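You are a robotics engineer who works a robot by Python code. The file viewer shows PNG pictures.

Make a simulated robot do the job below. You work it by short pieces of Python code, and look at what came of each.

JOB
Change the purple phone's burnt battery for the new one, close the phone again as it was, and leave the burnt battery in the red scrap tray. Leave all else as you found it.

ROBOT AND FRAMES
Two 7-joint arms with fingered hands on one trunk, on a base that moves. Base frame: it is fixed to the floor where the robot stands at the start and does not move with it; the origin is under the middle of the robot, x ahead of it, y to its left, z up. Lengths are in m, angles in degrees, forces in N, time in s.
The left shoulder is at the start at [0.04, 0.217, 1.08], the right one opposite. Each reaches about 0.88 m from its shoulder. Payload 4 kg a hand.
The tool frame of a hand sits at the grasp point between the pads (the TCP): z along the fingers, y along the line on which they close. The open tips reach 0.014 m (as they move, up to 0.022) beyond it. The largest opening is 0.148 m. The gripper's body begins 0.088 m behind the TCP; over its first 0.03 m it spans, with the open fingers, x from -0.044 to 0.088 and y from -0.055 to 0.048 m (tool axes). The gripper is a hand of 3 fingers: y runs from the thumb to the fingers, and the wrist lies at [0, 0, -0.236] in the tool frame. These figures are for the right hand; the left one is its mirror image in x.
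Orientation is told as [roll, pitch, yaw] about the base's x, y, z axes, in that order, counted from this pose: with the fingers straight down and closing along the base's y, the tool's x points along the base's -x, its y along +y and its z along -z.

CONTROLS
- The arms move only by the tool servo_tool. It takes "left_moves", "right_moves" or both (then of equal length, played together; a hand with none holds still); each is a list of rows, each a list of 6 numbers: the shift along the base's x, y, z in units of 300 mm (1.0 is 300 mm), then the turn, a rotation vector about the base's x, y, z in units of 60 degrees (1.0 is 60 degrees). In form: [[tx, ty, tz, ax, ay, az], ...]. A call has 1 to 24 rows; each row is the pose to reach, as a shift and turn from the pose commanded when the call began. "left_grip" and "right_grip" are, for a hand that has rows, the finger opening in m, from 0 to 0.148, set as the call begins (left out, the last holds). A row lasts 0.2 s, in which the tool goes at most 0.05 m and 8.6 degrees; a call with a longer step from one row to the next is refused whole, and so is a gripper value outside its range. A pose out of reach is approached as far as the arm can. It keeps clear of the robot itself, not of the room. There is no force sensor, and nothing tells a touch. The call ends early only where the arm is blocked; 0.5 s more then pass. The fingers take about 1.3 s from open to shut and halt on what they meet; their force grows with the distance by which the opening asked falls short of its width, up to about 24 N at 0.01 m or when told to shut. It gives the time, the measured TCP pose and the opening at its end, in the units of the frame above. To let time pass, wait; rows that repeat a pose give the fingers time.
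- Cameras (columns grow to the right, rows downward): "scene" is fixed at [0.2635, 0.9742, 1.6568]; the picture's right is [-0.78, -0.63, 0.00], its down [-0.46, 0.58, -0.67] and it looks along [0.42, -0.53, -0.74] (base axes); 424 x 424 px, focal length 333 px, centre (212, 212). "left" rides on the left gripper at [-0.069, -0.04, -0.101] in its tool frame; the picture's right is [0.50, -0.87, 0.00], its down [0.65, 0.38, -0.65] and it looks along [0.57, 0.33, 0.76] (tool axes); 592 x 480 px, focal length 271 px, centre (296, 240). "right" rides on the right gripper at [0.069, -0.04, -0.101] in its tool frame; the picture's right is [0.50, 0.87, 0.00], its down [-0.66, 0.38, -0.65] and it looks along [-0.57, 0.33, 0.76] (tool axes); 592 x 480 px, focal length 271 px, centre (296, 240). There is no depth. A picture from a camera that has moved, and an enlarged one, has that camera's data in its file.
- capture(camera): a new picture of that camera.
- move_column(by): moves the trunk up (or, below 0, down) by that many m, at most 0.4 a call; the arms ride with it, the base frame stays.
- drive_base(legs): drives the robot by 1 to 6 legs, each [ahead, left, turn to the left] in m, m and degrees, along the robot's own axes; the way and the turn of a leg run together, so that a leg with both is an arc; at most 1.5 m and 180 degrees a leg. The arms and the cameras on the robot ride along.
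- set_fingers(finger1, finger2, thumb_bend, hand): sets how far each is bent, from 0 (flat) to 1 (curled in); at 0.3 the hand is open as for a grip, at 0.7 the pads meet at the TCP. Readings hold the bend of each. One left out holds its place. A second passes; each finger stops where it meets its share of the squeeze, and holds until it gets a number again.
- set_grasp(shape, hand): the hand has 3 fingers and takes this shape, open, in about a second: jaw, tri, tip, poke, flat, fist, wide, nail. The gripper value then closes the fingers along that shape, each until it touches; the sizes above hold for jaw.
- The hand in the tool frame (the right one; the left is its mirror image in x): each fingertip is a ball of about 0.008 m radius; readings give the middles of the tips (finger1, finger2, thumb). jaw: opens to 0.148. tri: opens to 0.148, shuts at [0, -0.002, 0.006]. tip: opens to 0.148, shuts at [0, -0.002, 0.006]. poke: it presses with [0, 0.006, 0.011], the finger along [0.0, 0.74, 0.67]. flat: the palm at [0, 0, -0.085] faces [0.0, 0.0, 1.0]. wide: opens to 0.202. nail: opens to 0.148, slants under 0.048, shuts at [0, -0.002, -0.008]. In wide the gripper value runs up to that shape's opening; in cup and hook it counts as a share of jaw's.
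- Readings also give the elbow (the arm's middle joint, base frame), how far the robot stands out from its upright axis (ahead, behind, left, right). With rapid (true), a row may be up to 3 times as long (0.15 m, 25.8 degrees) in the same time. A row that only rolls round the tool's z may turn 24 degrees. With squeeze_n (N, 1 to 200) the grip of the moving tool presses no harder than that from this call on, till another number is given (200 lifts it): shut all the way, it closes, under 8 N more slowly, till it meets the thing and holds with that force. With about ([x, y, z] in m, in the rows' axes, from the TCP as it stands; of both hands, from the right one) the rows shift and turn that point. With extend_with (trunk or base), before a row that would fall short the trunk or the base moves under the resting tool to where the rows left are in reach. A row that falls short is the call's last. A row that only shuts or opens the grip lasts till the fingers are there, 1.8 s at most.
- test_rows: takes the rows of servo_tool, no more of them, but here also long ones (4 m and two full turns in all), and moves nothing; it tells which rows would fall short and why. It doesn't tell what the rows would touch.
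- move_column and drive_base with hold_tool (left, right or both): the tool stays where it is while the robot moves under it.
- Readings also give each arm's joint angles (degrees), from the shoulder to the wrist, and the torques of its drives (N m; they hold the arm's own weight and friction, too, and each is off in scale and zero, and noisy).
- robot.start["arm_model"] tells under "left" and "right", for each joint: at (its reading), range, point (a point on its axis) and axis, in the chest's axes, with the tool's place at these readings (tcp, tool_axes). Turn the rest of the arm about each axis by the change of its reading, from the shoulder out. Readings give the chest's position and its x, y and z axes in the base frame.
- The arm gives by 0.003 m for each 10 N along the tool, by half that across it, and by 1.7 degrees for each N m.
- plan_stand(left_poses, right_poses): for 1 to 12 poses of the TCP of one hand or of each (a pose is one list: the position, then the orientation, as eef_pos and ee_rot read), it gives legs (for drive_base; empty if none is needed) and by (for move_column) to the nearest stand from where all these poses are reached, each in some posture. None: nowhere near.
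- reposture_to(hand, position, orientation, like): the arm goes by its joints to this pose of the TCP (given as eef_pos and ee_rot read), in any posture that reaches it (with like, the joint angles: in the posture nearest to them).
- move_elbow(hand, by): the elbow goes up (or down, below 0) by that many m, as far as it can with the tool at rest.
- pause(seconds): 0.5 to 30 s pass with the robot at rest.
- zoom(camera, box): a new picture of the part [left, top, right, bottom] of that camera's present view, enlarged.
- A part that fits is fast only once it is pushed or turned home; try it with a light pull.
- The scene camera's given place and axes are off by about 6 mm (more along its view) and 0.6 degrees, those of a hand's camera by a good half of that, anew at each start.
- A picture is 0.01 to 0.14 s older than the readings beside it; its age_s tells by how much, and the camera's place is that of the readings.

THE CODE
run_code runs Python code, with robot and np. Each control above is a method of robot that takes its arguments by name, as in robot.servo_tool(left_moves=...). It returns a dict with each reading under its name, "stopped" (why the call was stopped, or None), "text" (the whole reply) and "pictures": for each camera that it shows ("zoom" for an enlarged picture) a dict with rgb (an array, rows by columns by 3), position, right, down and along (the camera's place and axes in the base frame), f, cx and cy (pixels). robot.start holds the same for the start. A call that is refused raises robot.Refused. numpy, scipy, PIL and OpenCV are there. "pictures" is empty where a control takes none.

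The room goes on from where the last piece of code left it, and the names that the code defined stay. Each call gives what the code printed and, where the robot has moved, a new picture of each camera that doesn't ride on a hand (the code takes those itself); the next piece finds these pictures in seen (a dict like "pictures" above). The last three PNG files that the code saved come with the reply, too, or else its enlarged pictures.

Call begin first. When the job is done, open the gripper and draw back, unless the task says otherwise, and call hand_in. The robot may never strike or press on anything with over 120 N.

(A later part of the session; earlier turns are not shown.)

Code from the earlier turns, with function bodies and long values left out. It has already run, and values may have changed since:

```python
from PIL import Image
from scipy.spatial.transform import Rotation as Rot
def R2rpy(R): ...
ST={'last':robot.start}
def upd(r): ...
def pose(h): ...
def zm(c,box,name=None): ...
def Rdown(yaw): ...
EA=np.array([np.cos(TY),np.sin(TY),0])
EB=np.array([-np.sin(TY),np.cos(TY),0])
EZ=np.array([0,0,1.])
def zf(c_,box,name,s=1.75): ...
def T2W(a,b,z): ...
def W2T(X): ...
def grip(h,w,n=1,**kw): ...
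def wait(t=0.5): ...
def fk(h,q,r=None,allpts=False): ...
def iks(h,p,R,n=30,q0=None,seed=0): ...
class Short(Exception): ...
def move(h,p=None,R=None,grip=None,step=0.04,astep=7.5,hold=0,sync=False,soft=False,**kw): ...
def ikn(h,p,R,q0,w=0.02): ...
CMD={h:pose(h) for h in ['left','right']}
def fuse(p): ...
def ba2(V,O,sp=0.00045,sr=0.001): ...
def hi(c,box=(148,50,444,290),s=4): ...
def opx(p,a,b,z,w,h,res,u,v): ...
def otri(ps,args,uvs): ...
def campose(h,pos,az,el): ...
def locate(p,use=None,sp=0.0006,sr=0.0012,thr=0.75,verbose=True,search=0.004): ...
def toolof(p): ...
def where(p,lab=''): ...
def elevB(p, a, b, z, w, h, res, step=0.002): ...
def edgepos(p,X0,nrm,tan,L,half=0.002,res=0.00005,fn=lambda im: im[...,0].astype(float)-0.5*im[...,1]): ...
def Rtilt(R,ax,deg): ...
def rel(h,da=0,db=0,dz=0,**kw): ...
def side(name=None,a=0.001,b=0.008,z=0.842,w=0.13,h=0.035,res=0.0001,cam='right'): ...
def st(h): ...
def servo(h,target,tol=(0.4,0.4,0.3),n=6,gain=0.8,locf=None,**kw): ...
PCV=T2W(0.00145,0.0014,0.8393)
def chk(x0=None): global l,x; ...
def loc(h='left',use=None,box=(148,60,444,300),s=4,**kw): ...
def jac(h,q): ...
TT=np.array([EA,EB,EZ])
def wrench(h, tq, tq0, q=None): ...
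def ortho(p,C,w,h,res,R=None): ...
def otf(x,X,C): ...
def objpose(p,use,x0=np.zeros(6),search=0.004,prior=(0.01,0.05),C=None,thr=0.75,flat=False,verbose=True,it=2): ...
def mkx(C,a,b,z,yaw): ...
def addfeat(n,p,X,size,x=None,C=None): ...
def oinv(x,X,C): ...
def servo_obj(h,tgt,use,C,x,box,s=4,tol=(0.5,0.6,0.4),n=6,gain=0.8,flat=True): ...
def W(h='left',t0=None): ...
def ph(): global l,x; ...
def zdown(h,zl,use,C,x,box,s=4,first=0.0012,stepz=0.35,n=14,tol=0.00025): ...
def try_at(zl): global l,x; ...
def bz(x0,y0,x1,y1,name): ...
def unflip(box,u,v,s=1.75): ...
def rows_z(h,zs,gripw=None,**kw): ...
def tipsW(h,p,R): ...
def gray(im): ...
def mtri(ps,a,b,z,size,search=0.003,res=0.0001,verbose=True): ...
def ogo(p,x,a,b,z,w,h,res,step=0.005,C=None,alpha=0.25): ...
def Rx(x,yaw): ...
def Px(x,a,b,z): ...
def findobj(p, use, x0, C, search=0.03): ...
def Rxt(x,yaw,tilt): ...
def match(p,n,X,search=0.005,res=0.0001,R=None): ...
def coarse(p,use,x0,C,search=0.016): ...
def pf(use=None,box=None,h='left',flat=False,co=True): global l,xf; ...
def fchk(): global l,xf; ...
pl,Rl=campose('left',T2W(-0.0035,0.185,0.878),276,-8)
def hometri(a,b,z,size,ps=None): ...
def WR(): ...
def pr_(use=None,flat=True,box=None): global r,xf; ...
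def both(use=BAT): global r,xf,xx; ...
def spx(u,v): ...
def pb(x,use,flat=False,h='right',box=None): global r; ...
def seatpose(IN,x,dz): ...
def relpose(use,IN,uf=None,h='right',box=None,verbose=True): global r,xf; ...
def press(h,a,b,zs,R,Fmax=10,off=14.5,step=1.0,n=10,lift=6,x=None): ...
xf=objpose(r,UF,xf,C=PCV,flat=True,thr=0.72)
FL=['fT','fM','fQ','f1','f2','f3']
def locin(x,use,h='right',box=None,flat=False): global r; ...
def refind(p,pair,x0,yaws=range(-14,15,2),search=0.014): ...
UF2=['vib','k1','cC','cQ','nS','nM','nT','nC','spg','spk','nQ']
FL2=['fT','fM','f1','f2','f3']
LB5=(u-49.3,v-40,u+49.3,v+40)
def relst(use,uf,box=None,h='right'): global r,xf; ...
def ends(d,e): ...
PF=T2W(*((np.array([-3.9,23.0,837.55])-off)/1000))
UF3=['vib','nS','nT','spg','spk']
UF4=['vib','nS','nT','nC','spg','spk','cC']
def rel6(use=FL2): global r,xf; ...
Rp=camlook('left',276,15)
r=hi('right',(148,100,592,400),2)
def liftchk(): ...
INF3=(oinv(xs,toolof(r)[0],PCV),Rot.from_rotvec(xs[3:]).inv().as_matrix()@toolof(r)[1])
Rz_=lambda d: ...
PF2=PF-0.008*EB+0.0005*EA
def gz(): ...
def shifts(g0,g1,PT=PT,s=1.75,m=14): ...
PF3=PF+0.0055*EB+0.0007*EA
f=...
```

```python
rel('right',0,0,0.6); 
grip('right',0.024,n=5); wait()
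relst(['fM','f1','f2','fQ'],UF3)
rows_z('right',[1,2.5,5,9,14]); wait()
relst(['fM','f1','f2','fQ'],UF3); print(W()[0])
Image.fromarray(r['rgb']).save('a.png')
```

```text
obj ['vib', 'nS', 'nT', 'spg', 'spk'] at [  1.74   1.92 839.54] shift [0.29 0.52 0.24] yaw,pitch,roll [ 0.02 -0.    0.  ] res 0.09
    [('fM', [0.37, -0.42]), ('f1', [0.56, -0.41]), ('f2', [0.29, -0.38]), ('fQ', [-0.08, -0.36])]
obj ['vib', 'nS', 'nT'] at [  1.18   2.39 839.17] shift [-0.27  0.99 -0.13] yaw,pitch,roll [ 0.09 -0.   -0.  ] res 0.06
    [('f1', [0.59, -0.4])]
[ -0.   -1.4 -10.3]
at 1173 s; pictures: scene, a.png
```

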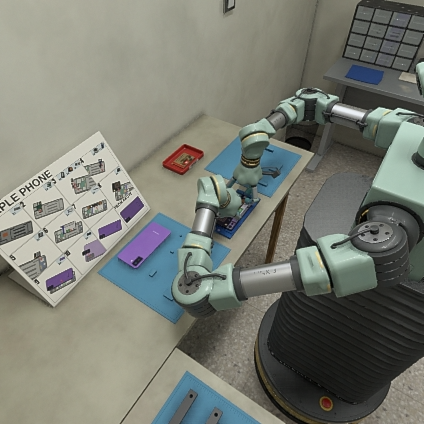

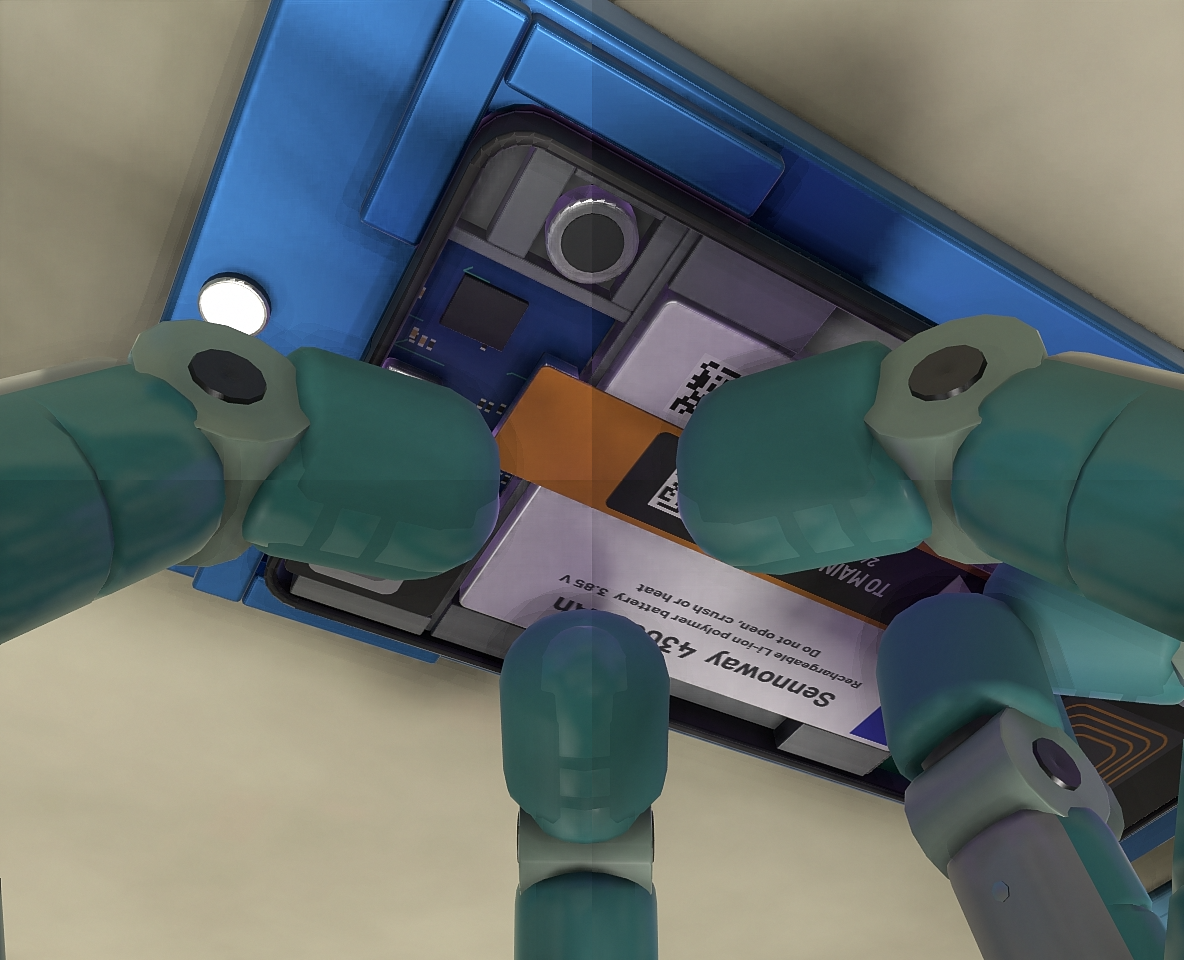

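```python
move('left',PF2+EZ*0.007,Rp,step=0.003); wait()
move('left',T2W(-0.004,0.045,0.872),Rp,step=0.015)
move('left',pl+0.01*EB,Rl,step=0.015); wait()
RG_FLEX=(CMD['right'][0].copy(),CMD['right'][1].copy())
print(np.round(W2T(RG_FLEX[0])*1000,2),R2rpy(RG_FLEX[1]))
rel('right',0,0,8,step=0.004); upd(robot.set_grasp(shape='jaw',hand='right')); wait(); wait()
relst(FL,UF2)
Image.fromarray(r['rgb']).save('a.png')
zf('left',LB5,'b.png')
```

```text
[ -1.37 -51.05 848.69] [ 3.9968 -1.109   6.1173]
obj ['vib', 'k1', 'cC', 'cQ', 'nS', 'nM', 'nT', 'nC', 'spg', 'spk', 'nQ'] at [  1.69   1.6  839.05] shift [ 0.24  0.2  -0.25] yaw,pitch,roll [ 0.12 -0.   -0.  ] res 3.12
    [('fT', [0.55, -0.12]), ('fM', [0.08, -0.06]), ('fQ', [-0.39, -0.02]), ('f1', [0.25, -0.06]), ('f2', [-0.01, -0.03]), ('f3', [0.66, -0.1])]
at 1181 s; pictures: scene, a.png, b.png
```

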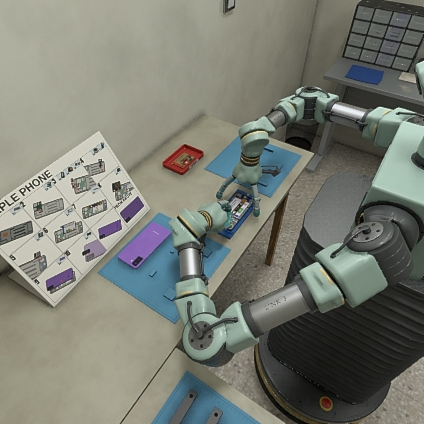

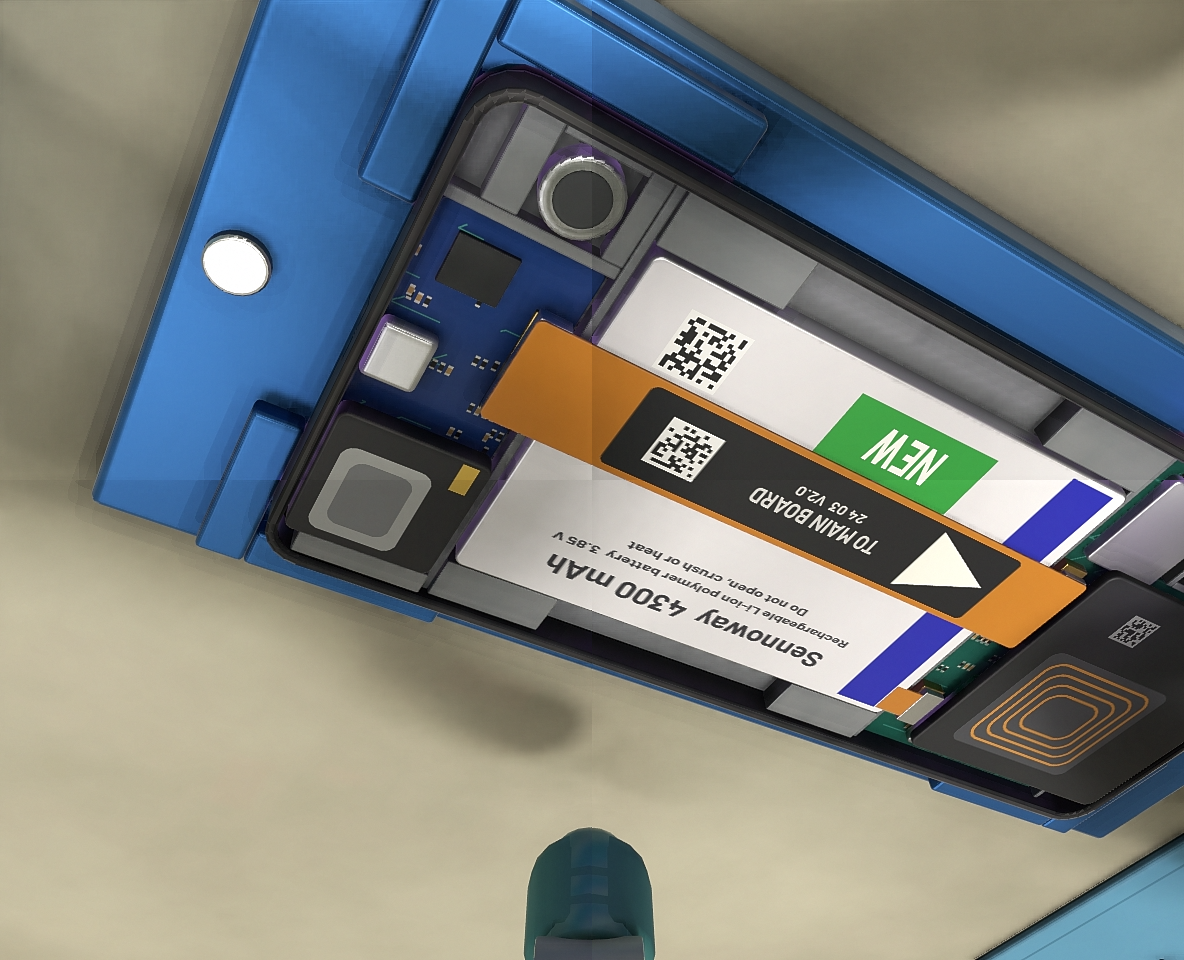

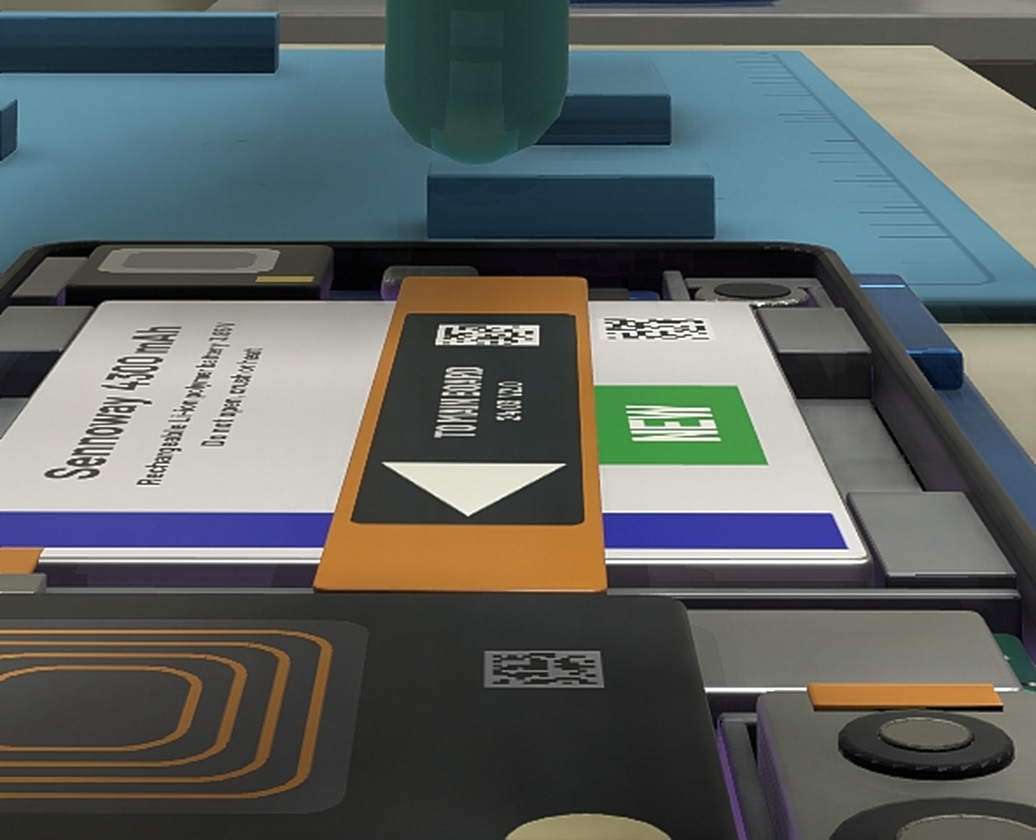

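```python
R15=Rot.from_rotvec(EA*15,degrees=True).as_matrix()@Rdown(6)
print(np.round(TT@R15,3))
rel('right',0,0,10,step=0.01)
grip('right',0.0,n=8,squeeze_n=15); wait()
x0=np.array(xf); x0[2]=0
PB=otf(x0,T2W(-0.0040,-0.0505,0.8539),PCV)
move('right',PB+EZ*0.012,R15,step=0.01); move('right',PB+EZ*0.004,R15,step=0.003); wait()
TQR=list(ST['last']['right_joint torques'])
x_,ti=locin(xf,['vib','nS','nT','spg','spk','cC','k1'],flat=True); print(ti)
Image.fromarray(r['rgb']).save('a.png')
zf('left',LB5,'b.png')
```

```text
[[-1.    -0.    -0.   ]
 [-0.     0.966  0.259]
 [ 0.     0.259 -0.966]]
[ -5.3772 -50.0766 857.8185]
at 1191 s; pictures: scene, a.png, b.png
```

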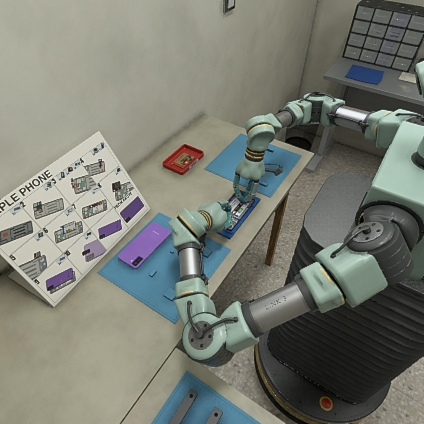

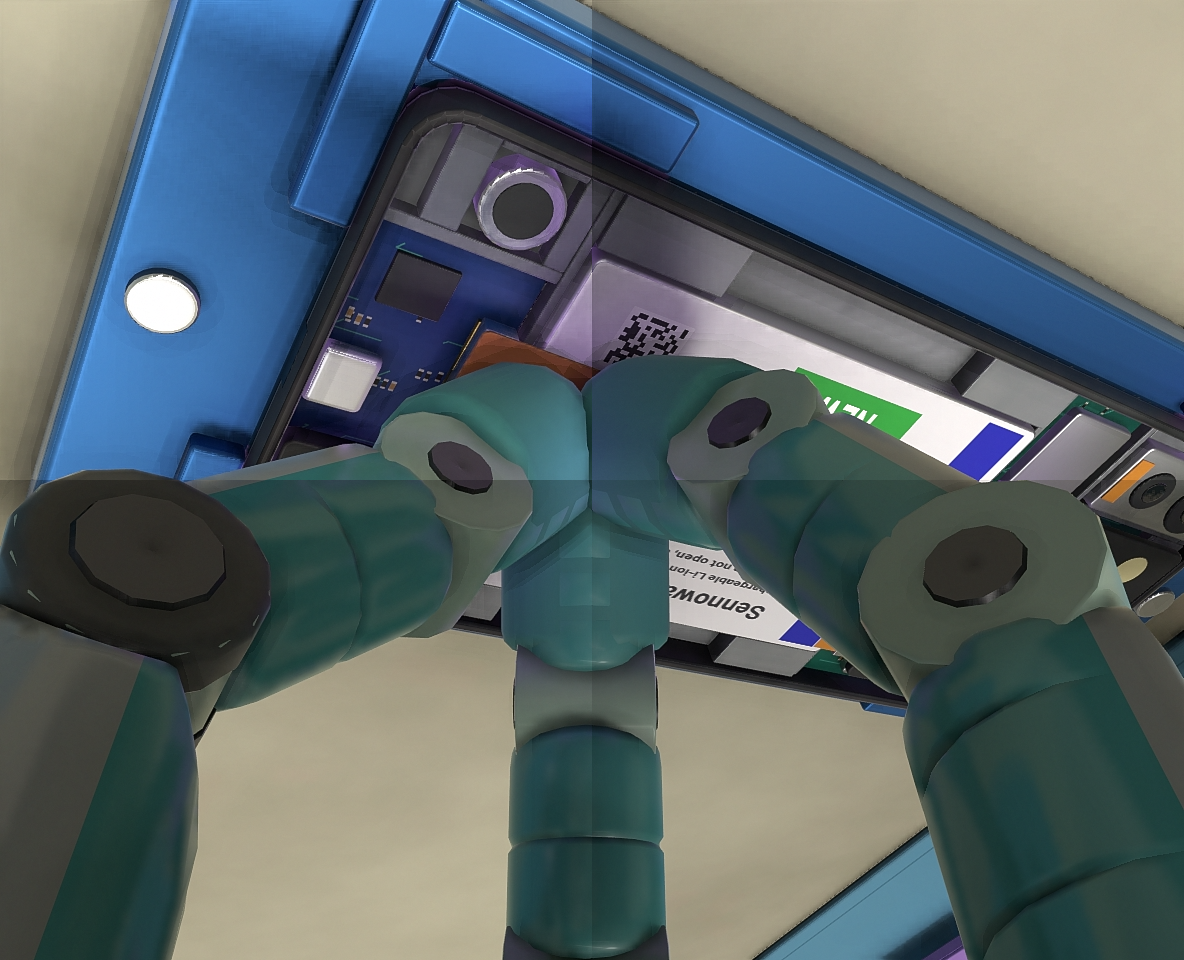

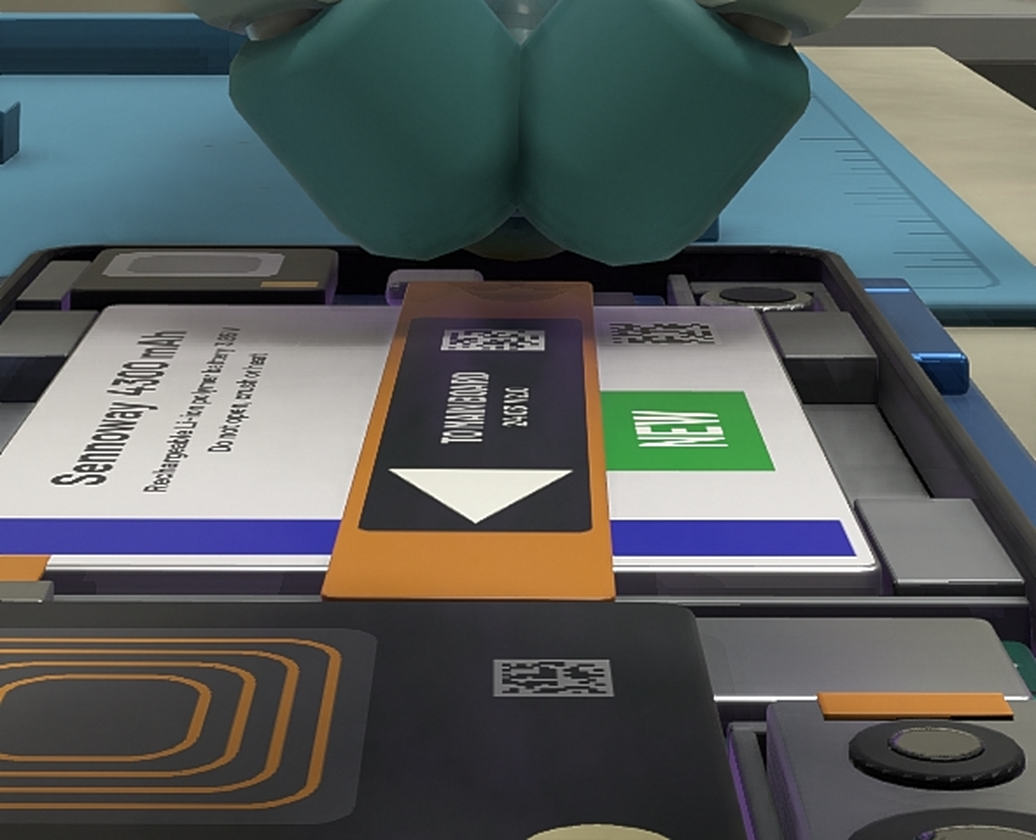

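```python
g0=gz()
PT2={'flexQR':(493,341,55,14),'tri':(480,494,100,32),'NEW':(690,430,60,35),'batTxt':(120,430,60,50),'coilQR':(553,678,65,25),'block':(935,365,28,28)}
def fs():
    s=shifts(g0,gz(),PT2); fr=(s['NEW'][0]+s['batTxt'][0])/2
    aQ=-0.39-(s['flexQR'][0]-fr)/7.6; aT=0.55-(s['tri'][0]-fr)/9.8
    return 'aQ %.2f aT %.2f  dyQ %.1f dyT %.1f frame %.1f,%.1f'%(aQ,aT,s['flexQR'][1]-s['NEW'][1],s['tri'][1]-s['NEW'][1],fr-s['block'][0],s['NEW'][1]-s['block'][1]),aQ,aT
rel('right',0.5,0,-2.5,step=0.002); wait()
for i in range(8):
    f=WR(); print(np.round(W2T(CMD['right'][0])*1000,1),f,fs()[0])
    if f[2]<-2.2: break
    rel('right',0,0,-0.6); wait()
zf('left',LB5,'b.png')
```

```text
[ -3.2 -50.3 855.4] [ 0.9  0.5 -2.6] aQ -0.38 aT 0.56  dyQ 0.0 dyT 0.1 frame 0.2,0.0
at 1192 s; pictures: scene, b.png
```

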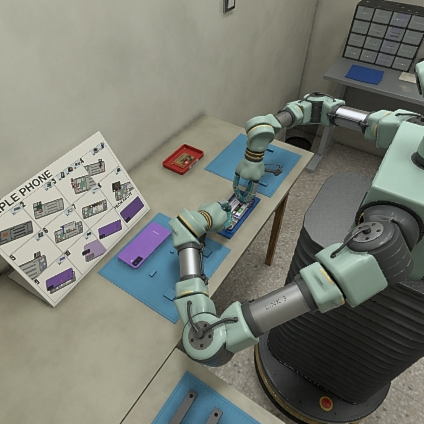

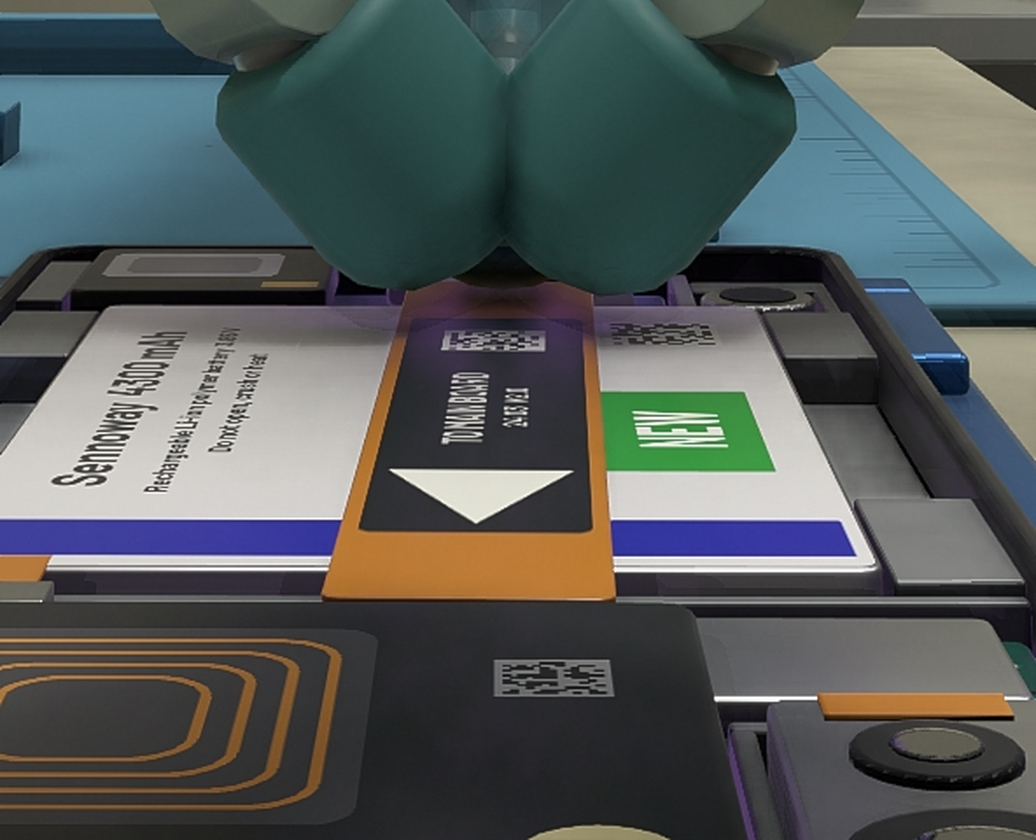

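```python
for i in range(3):
    rel('right',0,0,-0.6); wait(); print(np.round(W2T(CMD['right'][0])*1000,1),WR(),fs()[0])
for i in range(8):
    rel('right',0.4,0,0); wait(); s,aQ,aT=fs(); print(np.round(W2T(CMD['right'][0])*1000,1),WR(),s)
    if aQ>-0.08: break
zf('left',LB5,'b.png')
```

```text
[ -3.2 -50.3 854.8] [-0.1 -1.  -0.9] aQ -0.38 aT 0.55  dyQ 0.0 dyT 0.1 frame 0.2,0.0
[ -3.2 -50.3 854.2] [ 0.9  0.3 -1. ] aQ -0.38 aT 0.56  dyQ 0.0 dyT 0.2 frame 0.3,-0.1
[ -3.2 -50.3 853.6] [ 2.9  1.2 -3.3] aQ -0.38 aT 0.56  dyQ -0.1 dyT 0.1 frame 0.2,0.0
[ -2.8 -50.3 853.6] [ 1.7 -0.  -1.7] aQ -0.38 aT 0.56  dyQ 0.0 dyT 0.1 frame 0.2,0.0
[ -2.4 -50.3 853.6] [ 1.1 -0.  -2.6] aQ -0.38 aT 0.56  dyQ 0.0 dyT 0.1 frame 0.1,0.0
[ -2.  -50.3 853.6] [ 0.6 -0.5 -2.2] aQ -0.38 aT 0.56  dyQ 0.0 dyT 0.1 frame 0.2,0.0
[ -1.6 -50.3 853.6] [ 1.5  0.5 -1.9] aQ 0.05 aT 0.90  dyQ 0.8 dyT 0.9 frame 0.1,-0.1
at 1199 s; pictures: scene, b.png
```

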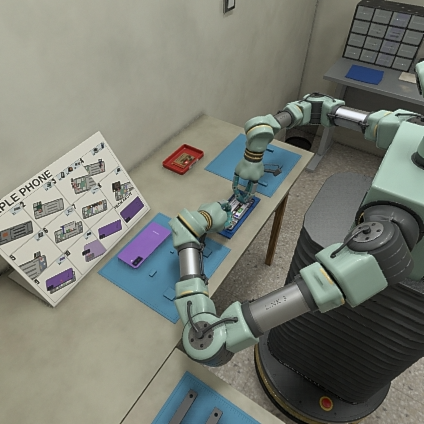

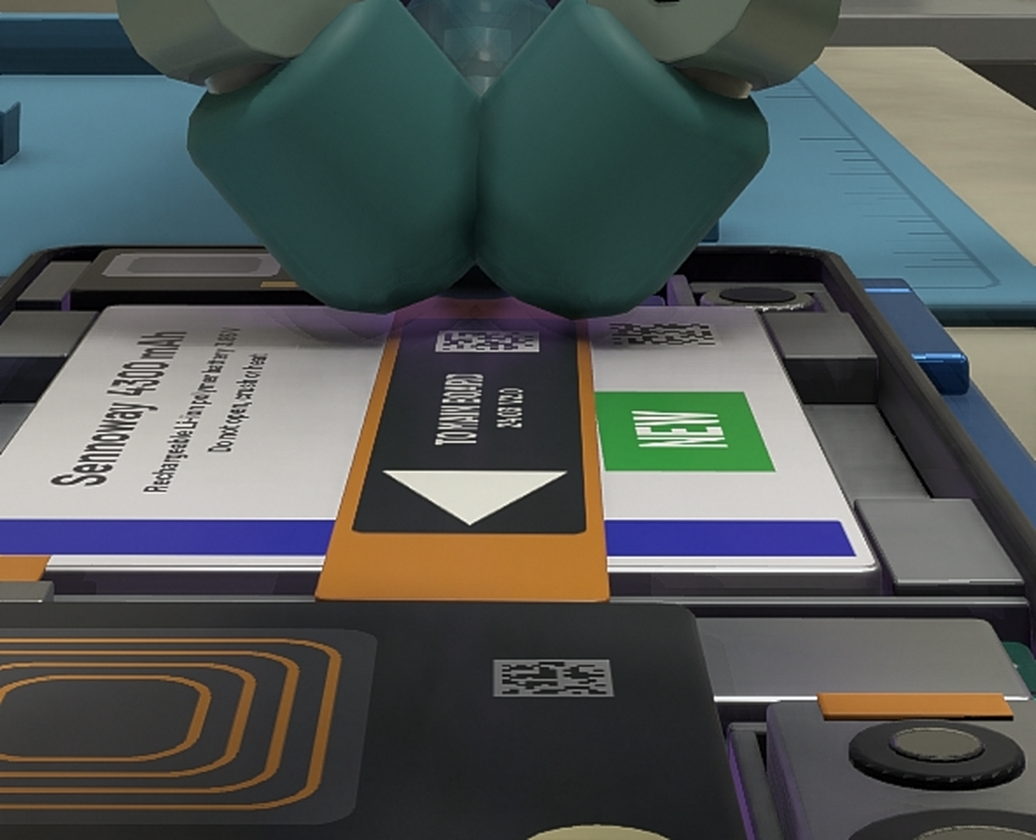

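```python
for i in range(3):
    rel('right',0,0,1.0); wait(); print(np.round(W2T(CMD['right'][0])*1000,1),WR(),fs()[0])
```

```text
[ -1.6 -50.3 854.6] [ 0.7  0.4 -2.4] aQ 0.06 aT 0.90  dyQ 0.7 dyT 0.8 frame 0.2,0.0
[ -1.6 -50.3 855.6] [ 1.3  1.1 -3.1] aQ 0.06 aT 0.90  dyQ 0.7 dyT 0.9 frame 0.2,0.0
[ -1.6 -50.3 856.6] [ 0.9  0.2 -1.1] aQ 0.06 aT 0.90  dyQ 0.7 dyT 0.9 frame 0.2,-0.1
at 1202 s; pictures: scene, 3808_zoom.png, 3811_zoom.png, 3814_zoom.png
```

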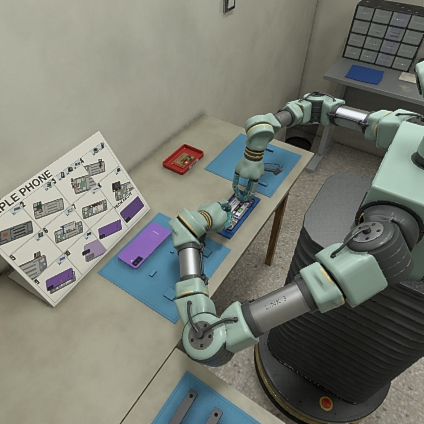

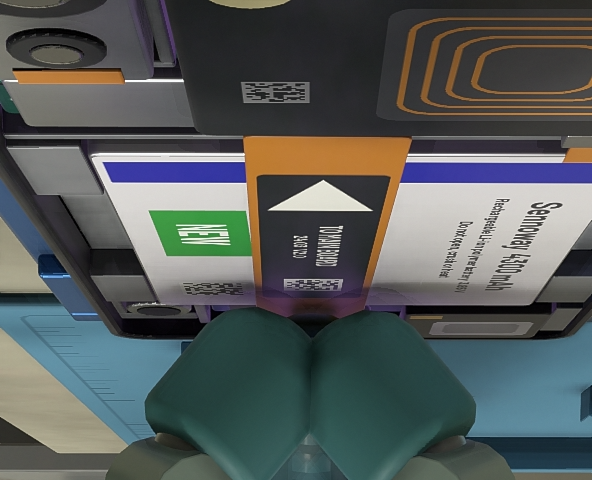

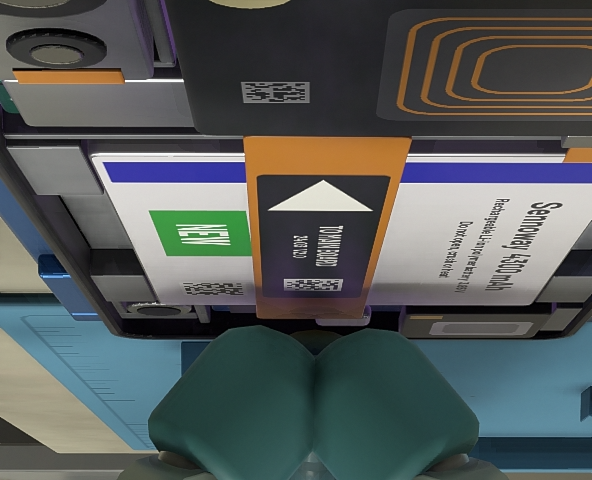

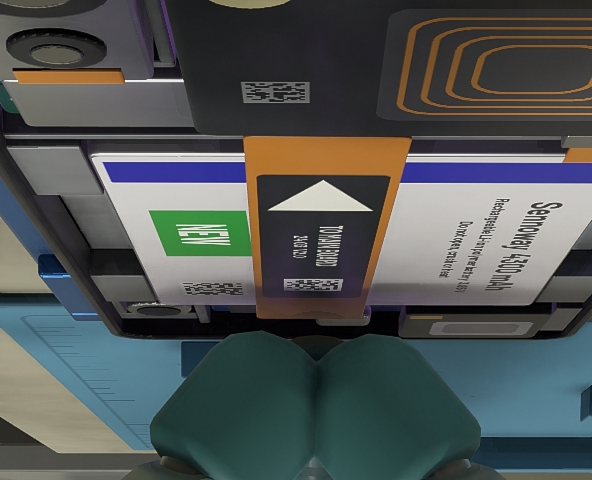

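```python
rel('right',0,0,-2.0,step=0.001); wait(); print(np.round(W2T(CMD['right'][0])*1000,1),WR(),fs()[0])
rel('right',0,0,-1.0,step=0.001); wait(); s,aQ,aT=fs(); print(np.round(W2T(CMD['right'][0])*1000,1),WR(),s)
for i in range(8):
    yaw=-np.degrees((aT-aQ)/47.8); aB=aQ+(aQ-aT)*19/47.8
    if abs(yaw)<0.15 and abs(aB)<0.2: break
    move('right',CMD['right'][0]-EA*np.clip(aB*0.6,-0.3,0.3)/1000,Rz_(np.clip(-yaw*0.7,-0.4,0.4))@CMD['right'][1]); wait()
    s,aQ,aT=fs(); print(np.round(W2T(CMD['right'][0])*1000,1),np.round(R2rpy(CMD['right'][1]),2),WR(),s)
zf('left',LB5,'b.png')
```

```text
[ -1.6 -50.3 854.6] [ 2.5  0.5 -2.5] aQ 0.04 aT 0.90  dyQ 0.7 dyT 0.8 frame 0.2,-0.1
[ -1.6 -50.3 853.6] [ 1.6  0.7 -4.1] aQ 0.06 aT 0.90  dyQ 0.7 dyT 0.8 frame 0.2,0.0
[ -1.4 -50.3 853.6] [15.   0.   6.4] [ 0.  0. -1.] aQ 0.04 aT 0.91  dyQ 0.8 dyT 0.9 frame 0.1,-0.1
[ -1.2 -50.3 853.6] [15.   0.   6.8] [ 0.2  0.2 -1.9] aQ 0.05 aT 0.90  dyQ 0.8 dyT 0.9 frame 0.2,-0.1
[ -1.  -50.3 853.6] [15.   0.   7.2] [ 2.2 -0.1 -2.1] aQ 0.04 aT 0.90  dyQ 0.8 dyT 0.9 frame 0.1,-0.1
[ -0.9 -50.3 853.6] [15.   0.   7.6] [ 0.5 -0.9 -1. ] aQ 0.07 aT 0.90  dyQ 0.7 dyT 0.9 frame 0.2,-0.1
[ -0.7 -50.3 853.6] [15.  0.  8.] [ 0.8  1.6 -1.7] aQ 0.04 aT 0.90  dyQ 0.7 dyT 0.8 frame 0.1,0.0
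[ -0.5 -50.3 853.6] [15.   0.   8.4] [ 0.7  0.9 -1.9] aQ 0.04 aT 0.90  dyQ 0.7 dyT 0.8 frame 0.1,0.0
[ -0.4 -50.3 853.6] [15.   0.   8.8] [ 2.   0.9 -2.6] aQ 0.04 aT 0.90  dyQ 0.8 dyT 0.9 frame 0.0,-0.1
[ -0.2 -50.3 853.6] [15.   0.   9.2] [ 1.  -0.2 -1.2] aQ 0.04 aT 0.90  dyQ 0.7 dyT 0.8 frame 0.1,0.0
at 1213 s; pictures: scene, b.png
```

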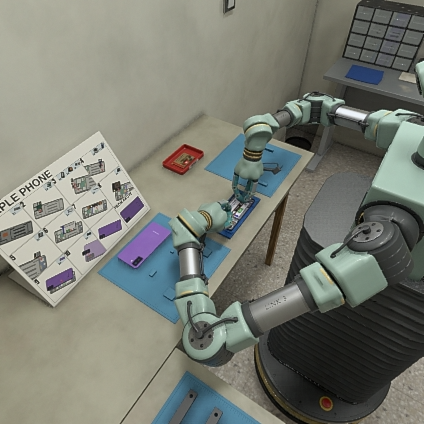

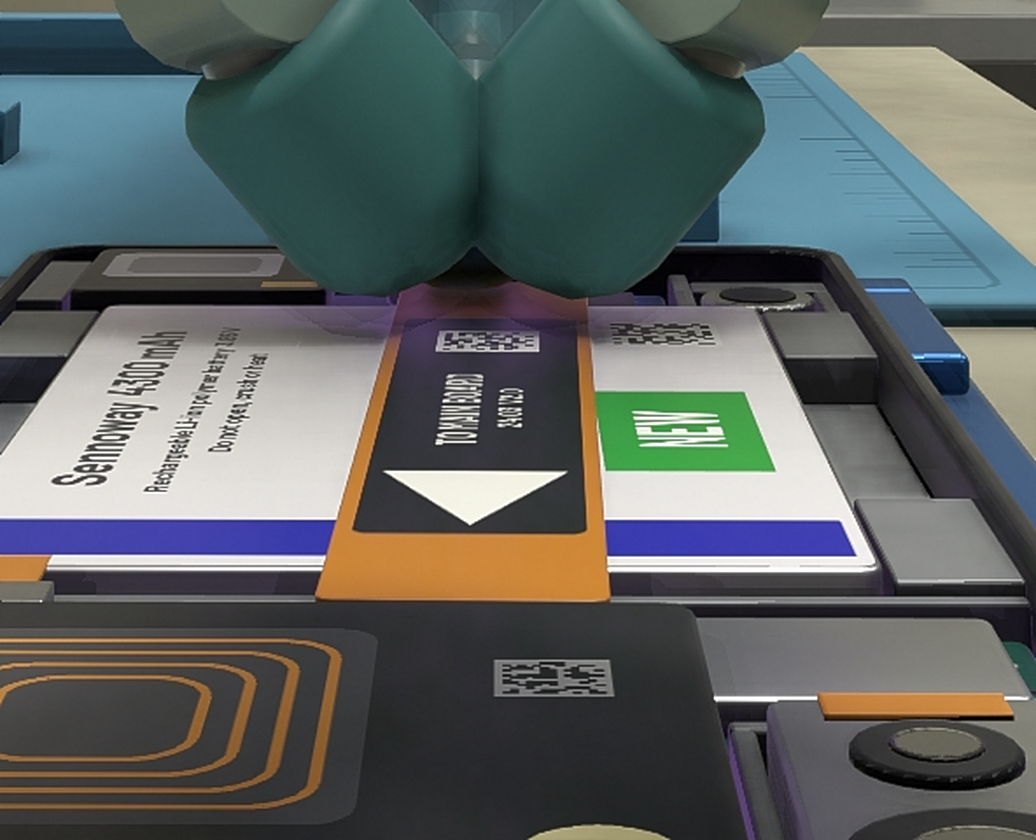

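```python
move('right',CMD['right'][0]-0.002*EA+0.0005*EZ,R15); wait()
def tipy():
    g=zm('left',LB5)['rgb'][::-1,::-1].astype(int); m=(g[...,1]-g[...,0]>12)&(g[...,1]>g[...,2]-6)&(g[...,1]<130)
    sub=m[120:200,185:260]; ys=np.where(sub.sum(1)>4)[0]; return 120+ys.max()
for i in range(9):
    rel('right',0,0,-0.5); wait(); f=WR(); ty=tipy(); print(np.round(W2T(CMD['right'][0])*1000,1),np.round(W2T(pose('right')[0])*1000,1),f,ty,fs()[0])
    if f[2]<-3.0 and ty>=177: break
zf('left',LB5,'b.png')
```

```text
[ -2.2 -50.3 853.6] [ -3.2 -50.8 854.8] [ 0.3 -0.2 -1.8] 170 aQ 0.04 aT 0.90  dyQ 0.7 dyT 0.8 frame 0.1,0.0
[ -2.2 -50.3 853.1] [ -3.3 -50.3 853.2] [ 0.9  0.2 -3.3] 176 aQ 0.08 aT 0.93  dyQ 0.8 dyT 1.0 frame 0.2,0.0
[ -2.2 -50.3 852.6] [ -3.3 -50.3 853.2] [-0.2 -0.2 -3.5] 176 aQ 0.04 aT 0.91  dyQ 0.5 dyT 0.9 frame -0.5,-0.1
[ -2.2 -50.3 852.1] [ -3.1 -51.7 852.8] [ 1.7  0.6 -6.5] 178 aQ -0.38 aT 0.38  dyQ -0.3 dyT -1.6 frame 0.2,0.1
at 1218 s; pictures: scene, b.png
```

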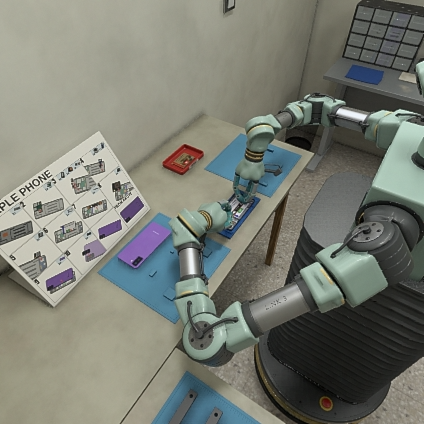

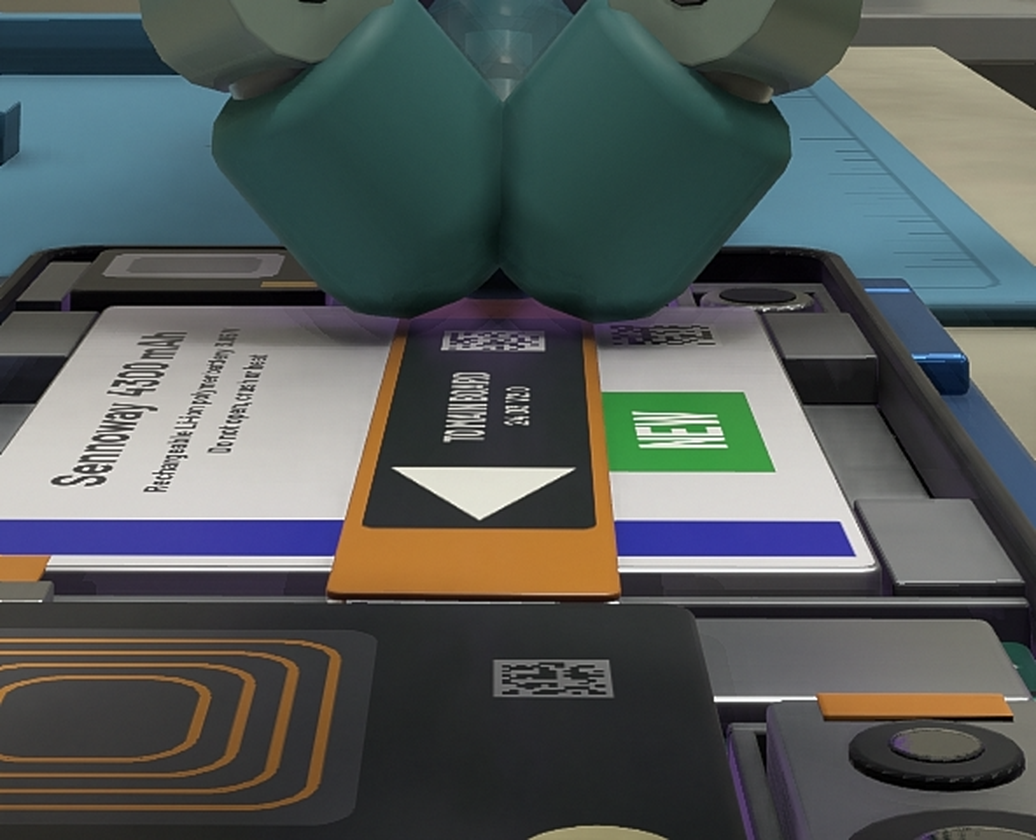

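```python
for i in range(10):
    s,aQ,aT=fs()
    yaw=-np.degrees((aT-aQ)/47.8)
    if abs(yaw)<0.2: break
    move('right',CMD['right'][0]+EA*np.clip(-yaw*0.25,-0.2,0.2)/1000+(EZ*0.0004 if i==0 else 0),Rz_(np.clip(-yaw*0.5,-0.3,0.3))@CMD['right'][1]); wait()
    print(np.round(W2T(CMD['right'][0])*1000,1),np.round(R2rpy(CMD['right'][1]),2),WR(),tipy(),fs()[0])
zf('left',LB5,'b.png')
```

```text
[ -2.  -50.3 852.5] [15.   0.   6.3] [ 1.1  0.2 -4.9] 179 aQ -0.40 aT 0.37  dyQ -0.1 dyT -1.4 frame -0.1,0.1
[ -1.8 -50.3 852.5] [15.   0.   6.6] [ 1.3  1.2 -6.4] 179 aQ -0.39 aT 0.33  dyQ 0.0 dyT -1.7 frame -0.4,0.0
[ -1.6 -50.3 852.5] [15.   0.   6.9] [ 0.7  1.  -3.9] 178 aQ -0.36 aT 0.35  dyQ -0.1 dyT -1.4 frame -0.3,0.1
[ -1.4 -50.3 852.5] [15.   0.   7.2] [ 0.7  0.3 -2.9] 178 aQ -0.42 aT 0.33  dyQ -0.4 dyT -1.4 frame -0.9,-0.3
[ -1.2 -50.3 852.5] [15.   0.   7.5] [ 1.1  0.5 -3.6] 178 aQ -0.40 aT 0.35  dyQ -0.5 dyT -1.5 frame -0.7,-0.3
[ -1.  -50.3 852.5] [15.   0.   7.8] [ 2.7  0.5 -3.1] 179 aQ -0.42 aT 0.36  dyQ -0.5 dyT -1.5 frame -0.7,-0.3
[ -0.8 -50.3 852.5] [15.   0.   8.1] [ 2.9  1.9 -4.1] 178 aQ -0.40 aT 0.36  dyQ -0.5 dyT -1.5 frame -0.7,-0.2
[ -0.6 -50.3 852.5] [15.   0.   8.4] [ 1.4  2.2 -4. ] 179 aQ -0.42 aT 0.36  dyQ -0.5 dyT -1.5 frame -0.8,-0.2
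[ -0.4 -50.3 852.5] [15.   0.   8.7] [ 2.  -0.7 -2.5] 180 aQ -0.44 aT 0.38  dyQ -0.5 dyT -1.4 frame -0.7,-0.2
[ -0.2 -50.3 852.5] [15.  0.  9.] [ 0.9  0.1 -3.2] 179 aQ -0.40 aT 0.40  dyQ -0.2 dyT -1.3 frame -0.0,-0.1
at 1227 s; pictures: scene, b.png
```

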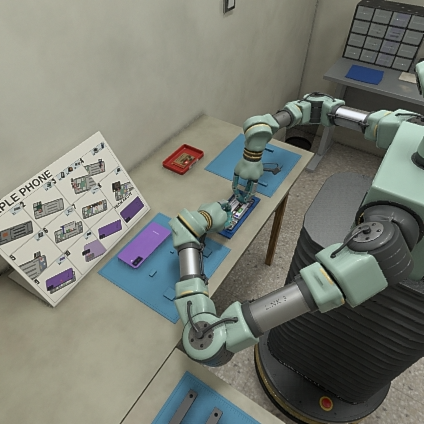

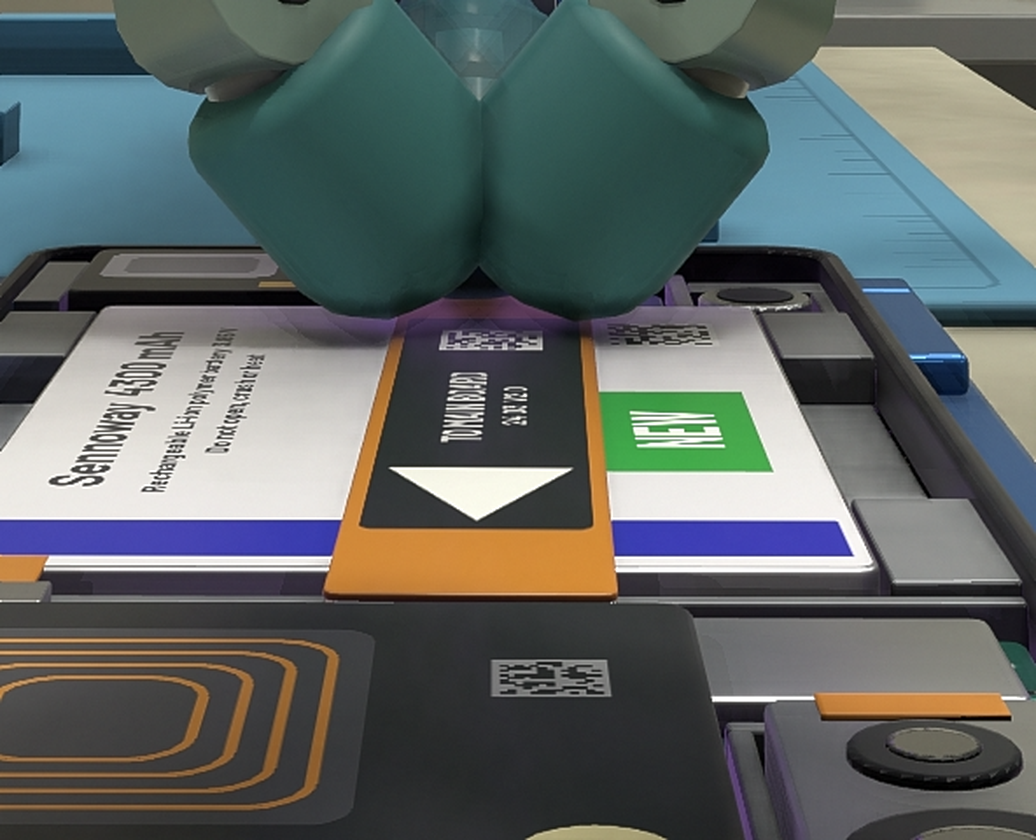

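```python
move('right',CMD['right'][0]-0.0015*EA,R15,step=0.0005,astep=1); wait(); print(WR(),fs()[0])
rows_z('right',[2,5,8]); wait(); print('up',fs()[0])
def tpress(b,Fmax=12,a=-3.5,zs=837.55):
    global TQR
    x0=np.array(xf); x0[2]=0
    p=otf(x0,T2W(a/1000,(b+6.2)/1000,(zs+15.6)/1000),PCV)
    move('right',p+EZ*0.007,R15,step=0.015); move('right',p+EZ*0.003,R15,step=0.002); wait()
    TQR=list(ST['last']['right_joint torques'])
    rel('right',0,0,-4,step=0.002); wait()
    for i in range(12):
        f=WR()
        if f[2]<-Fmax: break
        rel('right',0,0,-1.0); wait()
    print('b',b,np.round(W2T(CMD['right'][0])*1000,1),np.round(W2T(pose('right')[0])*1000,1),f)
    zf('left',LB5,'p%d.png'%abs(b),s=1.2)
    move('right',p+EZ*0.007,R15,step=0.004); wait()
tpress(-55)
print(fs()[0])
tpress(-14)
print(fs()[0])
tpress(26)
move('right',PB+EZ*0.02,R15,step=0.015); wait()
print(fs()[0])
```

```text
[ 0.   0.  -2.6] aQ -0.45 aT 0.44  dyQ -0.2 dyT -1.3 frame -0.2,-0.1
up aQ -0.41 aT 0.41  dyQ -0.4 dyT -0.7 frame -0.1,-0.2
b -55 [ -3.2 -48.6 847.2] [ -5.1 -50.  852.7] [  2.5   1.7 -13.8]
aQ -0.47 aT 0.40  dyQ -0.9 dyT -0.8 frame -0.6,0.0
b -14 [ -3.2  -7.6 846.2] [ -4.2  -8.5 852.7] [ -0.    1.8 -13.4]
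aQ -0.44 aT 0.41  dyQ -1.0 dyT -0.9 frame 0.2,0.8
b 26 [ -3.3  32.4 847.1] [ -5.2  32.9 855.1] [  0.2   0.2 -13. ]
aQ -0.53 aT 0.42  dyQ -1.1 dyT -0.7 frame -1.3,1.2
at 1265 s; pictures: scene, p55.png, p14.png, p26.png
```

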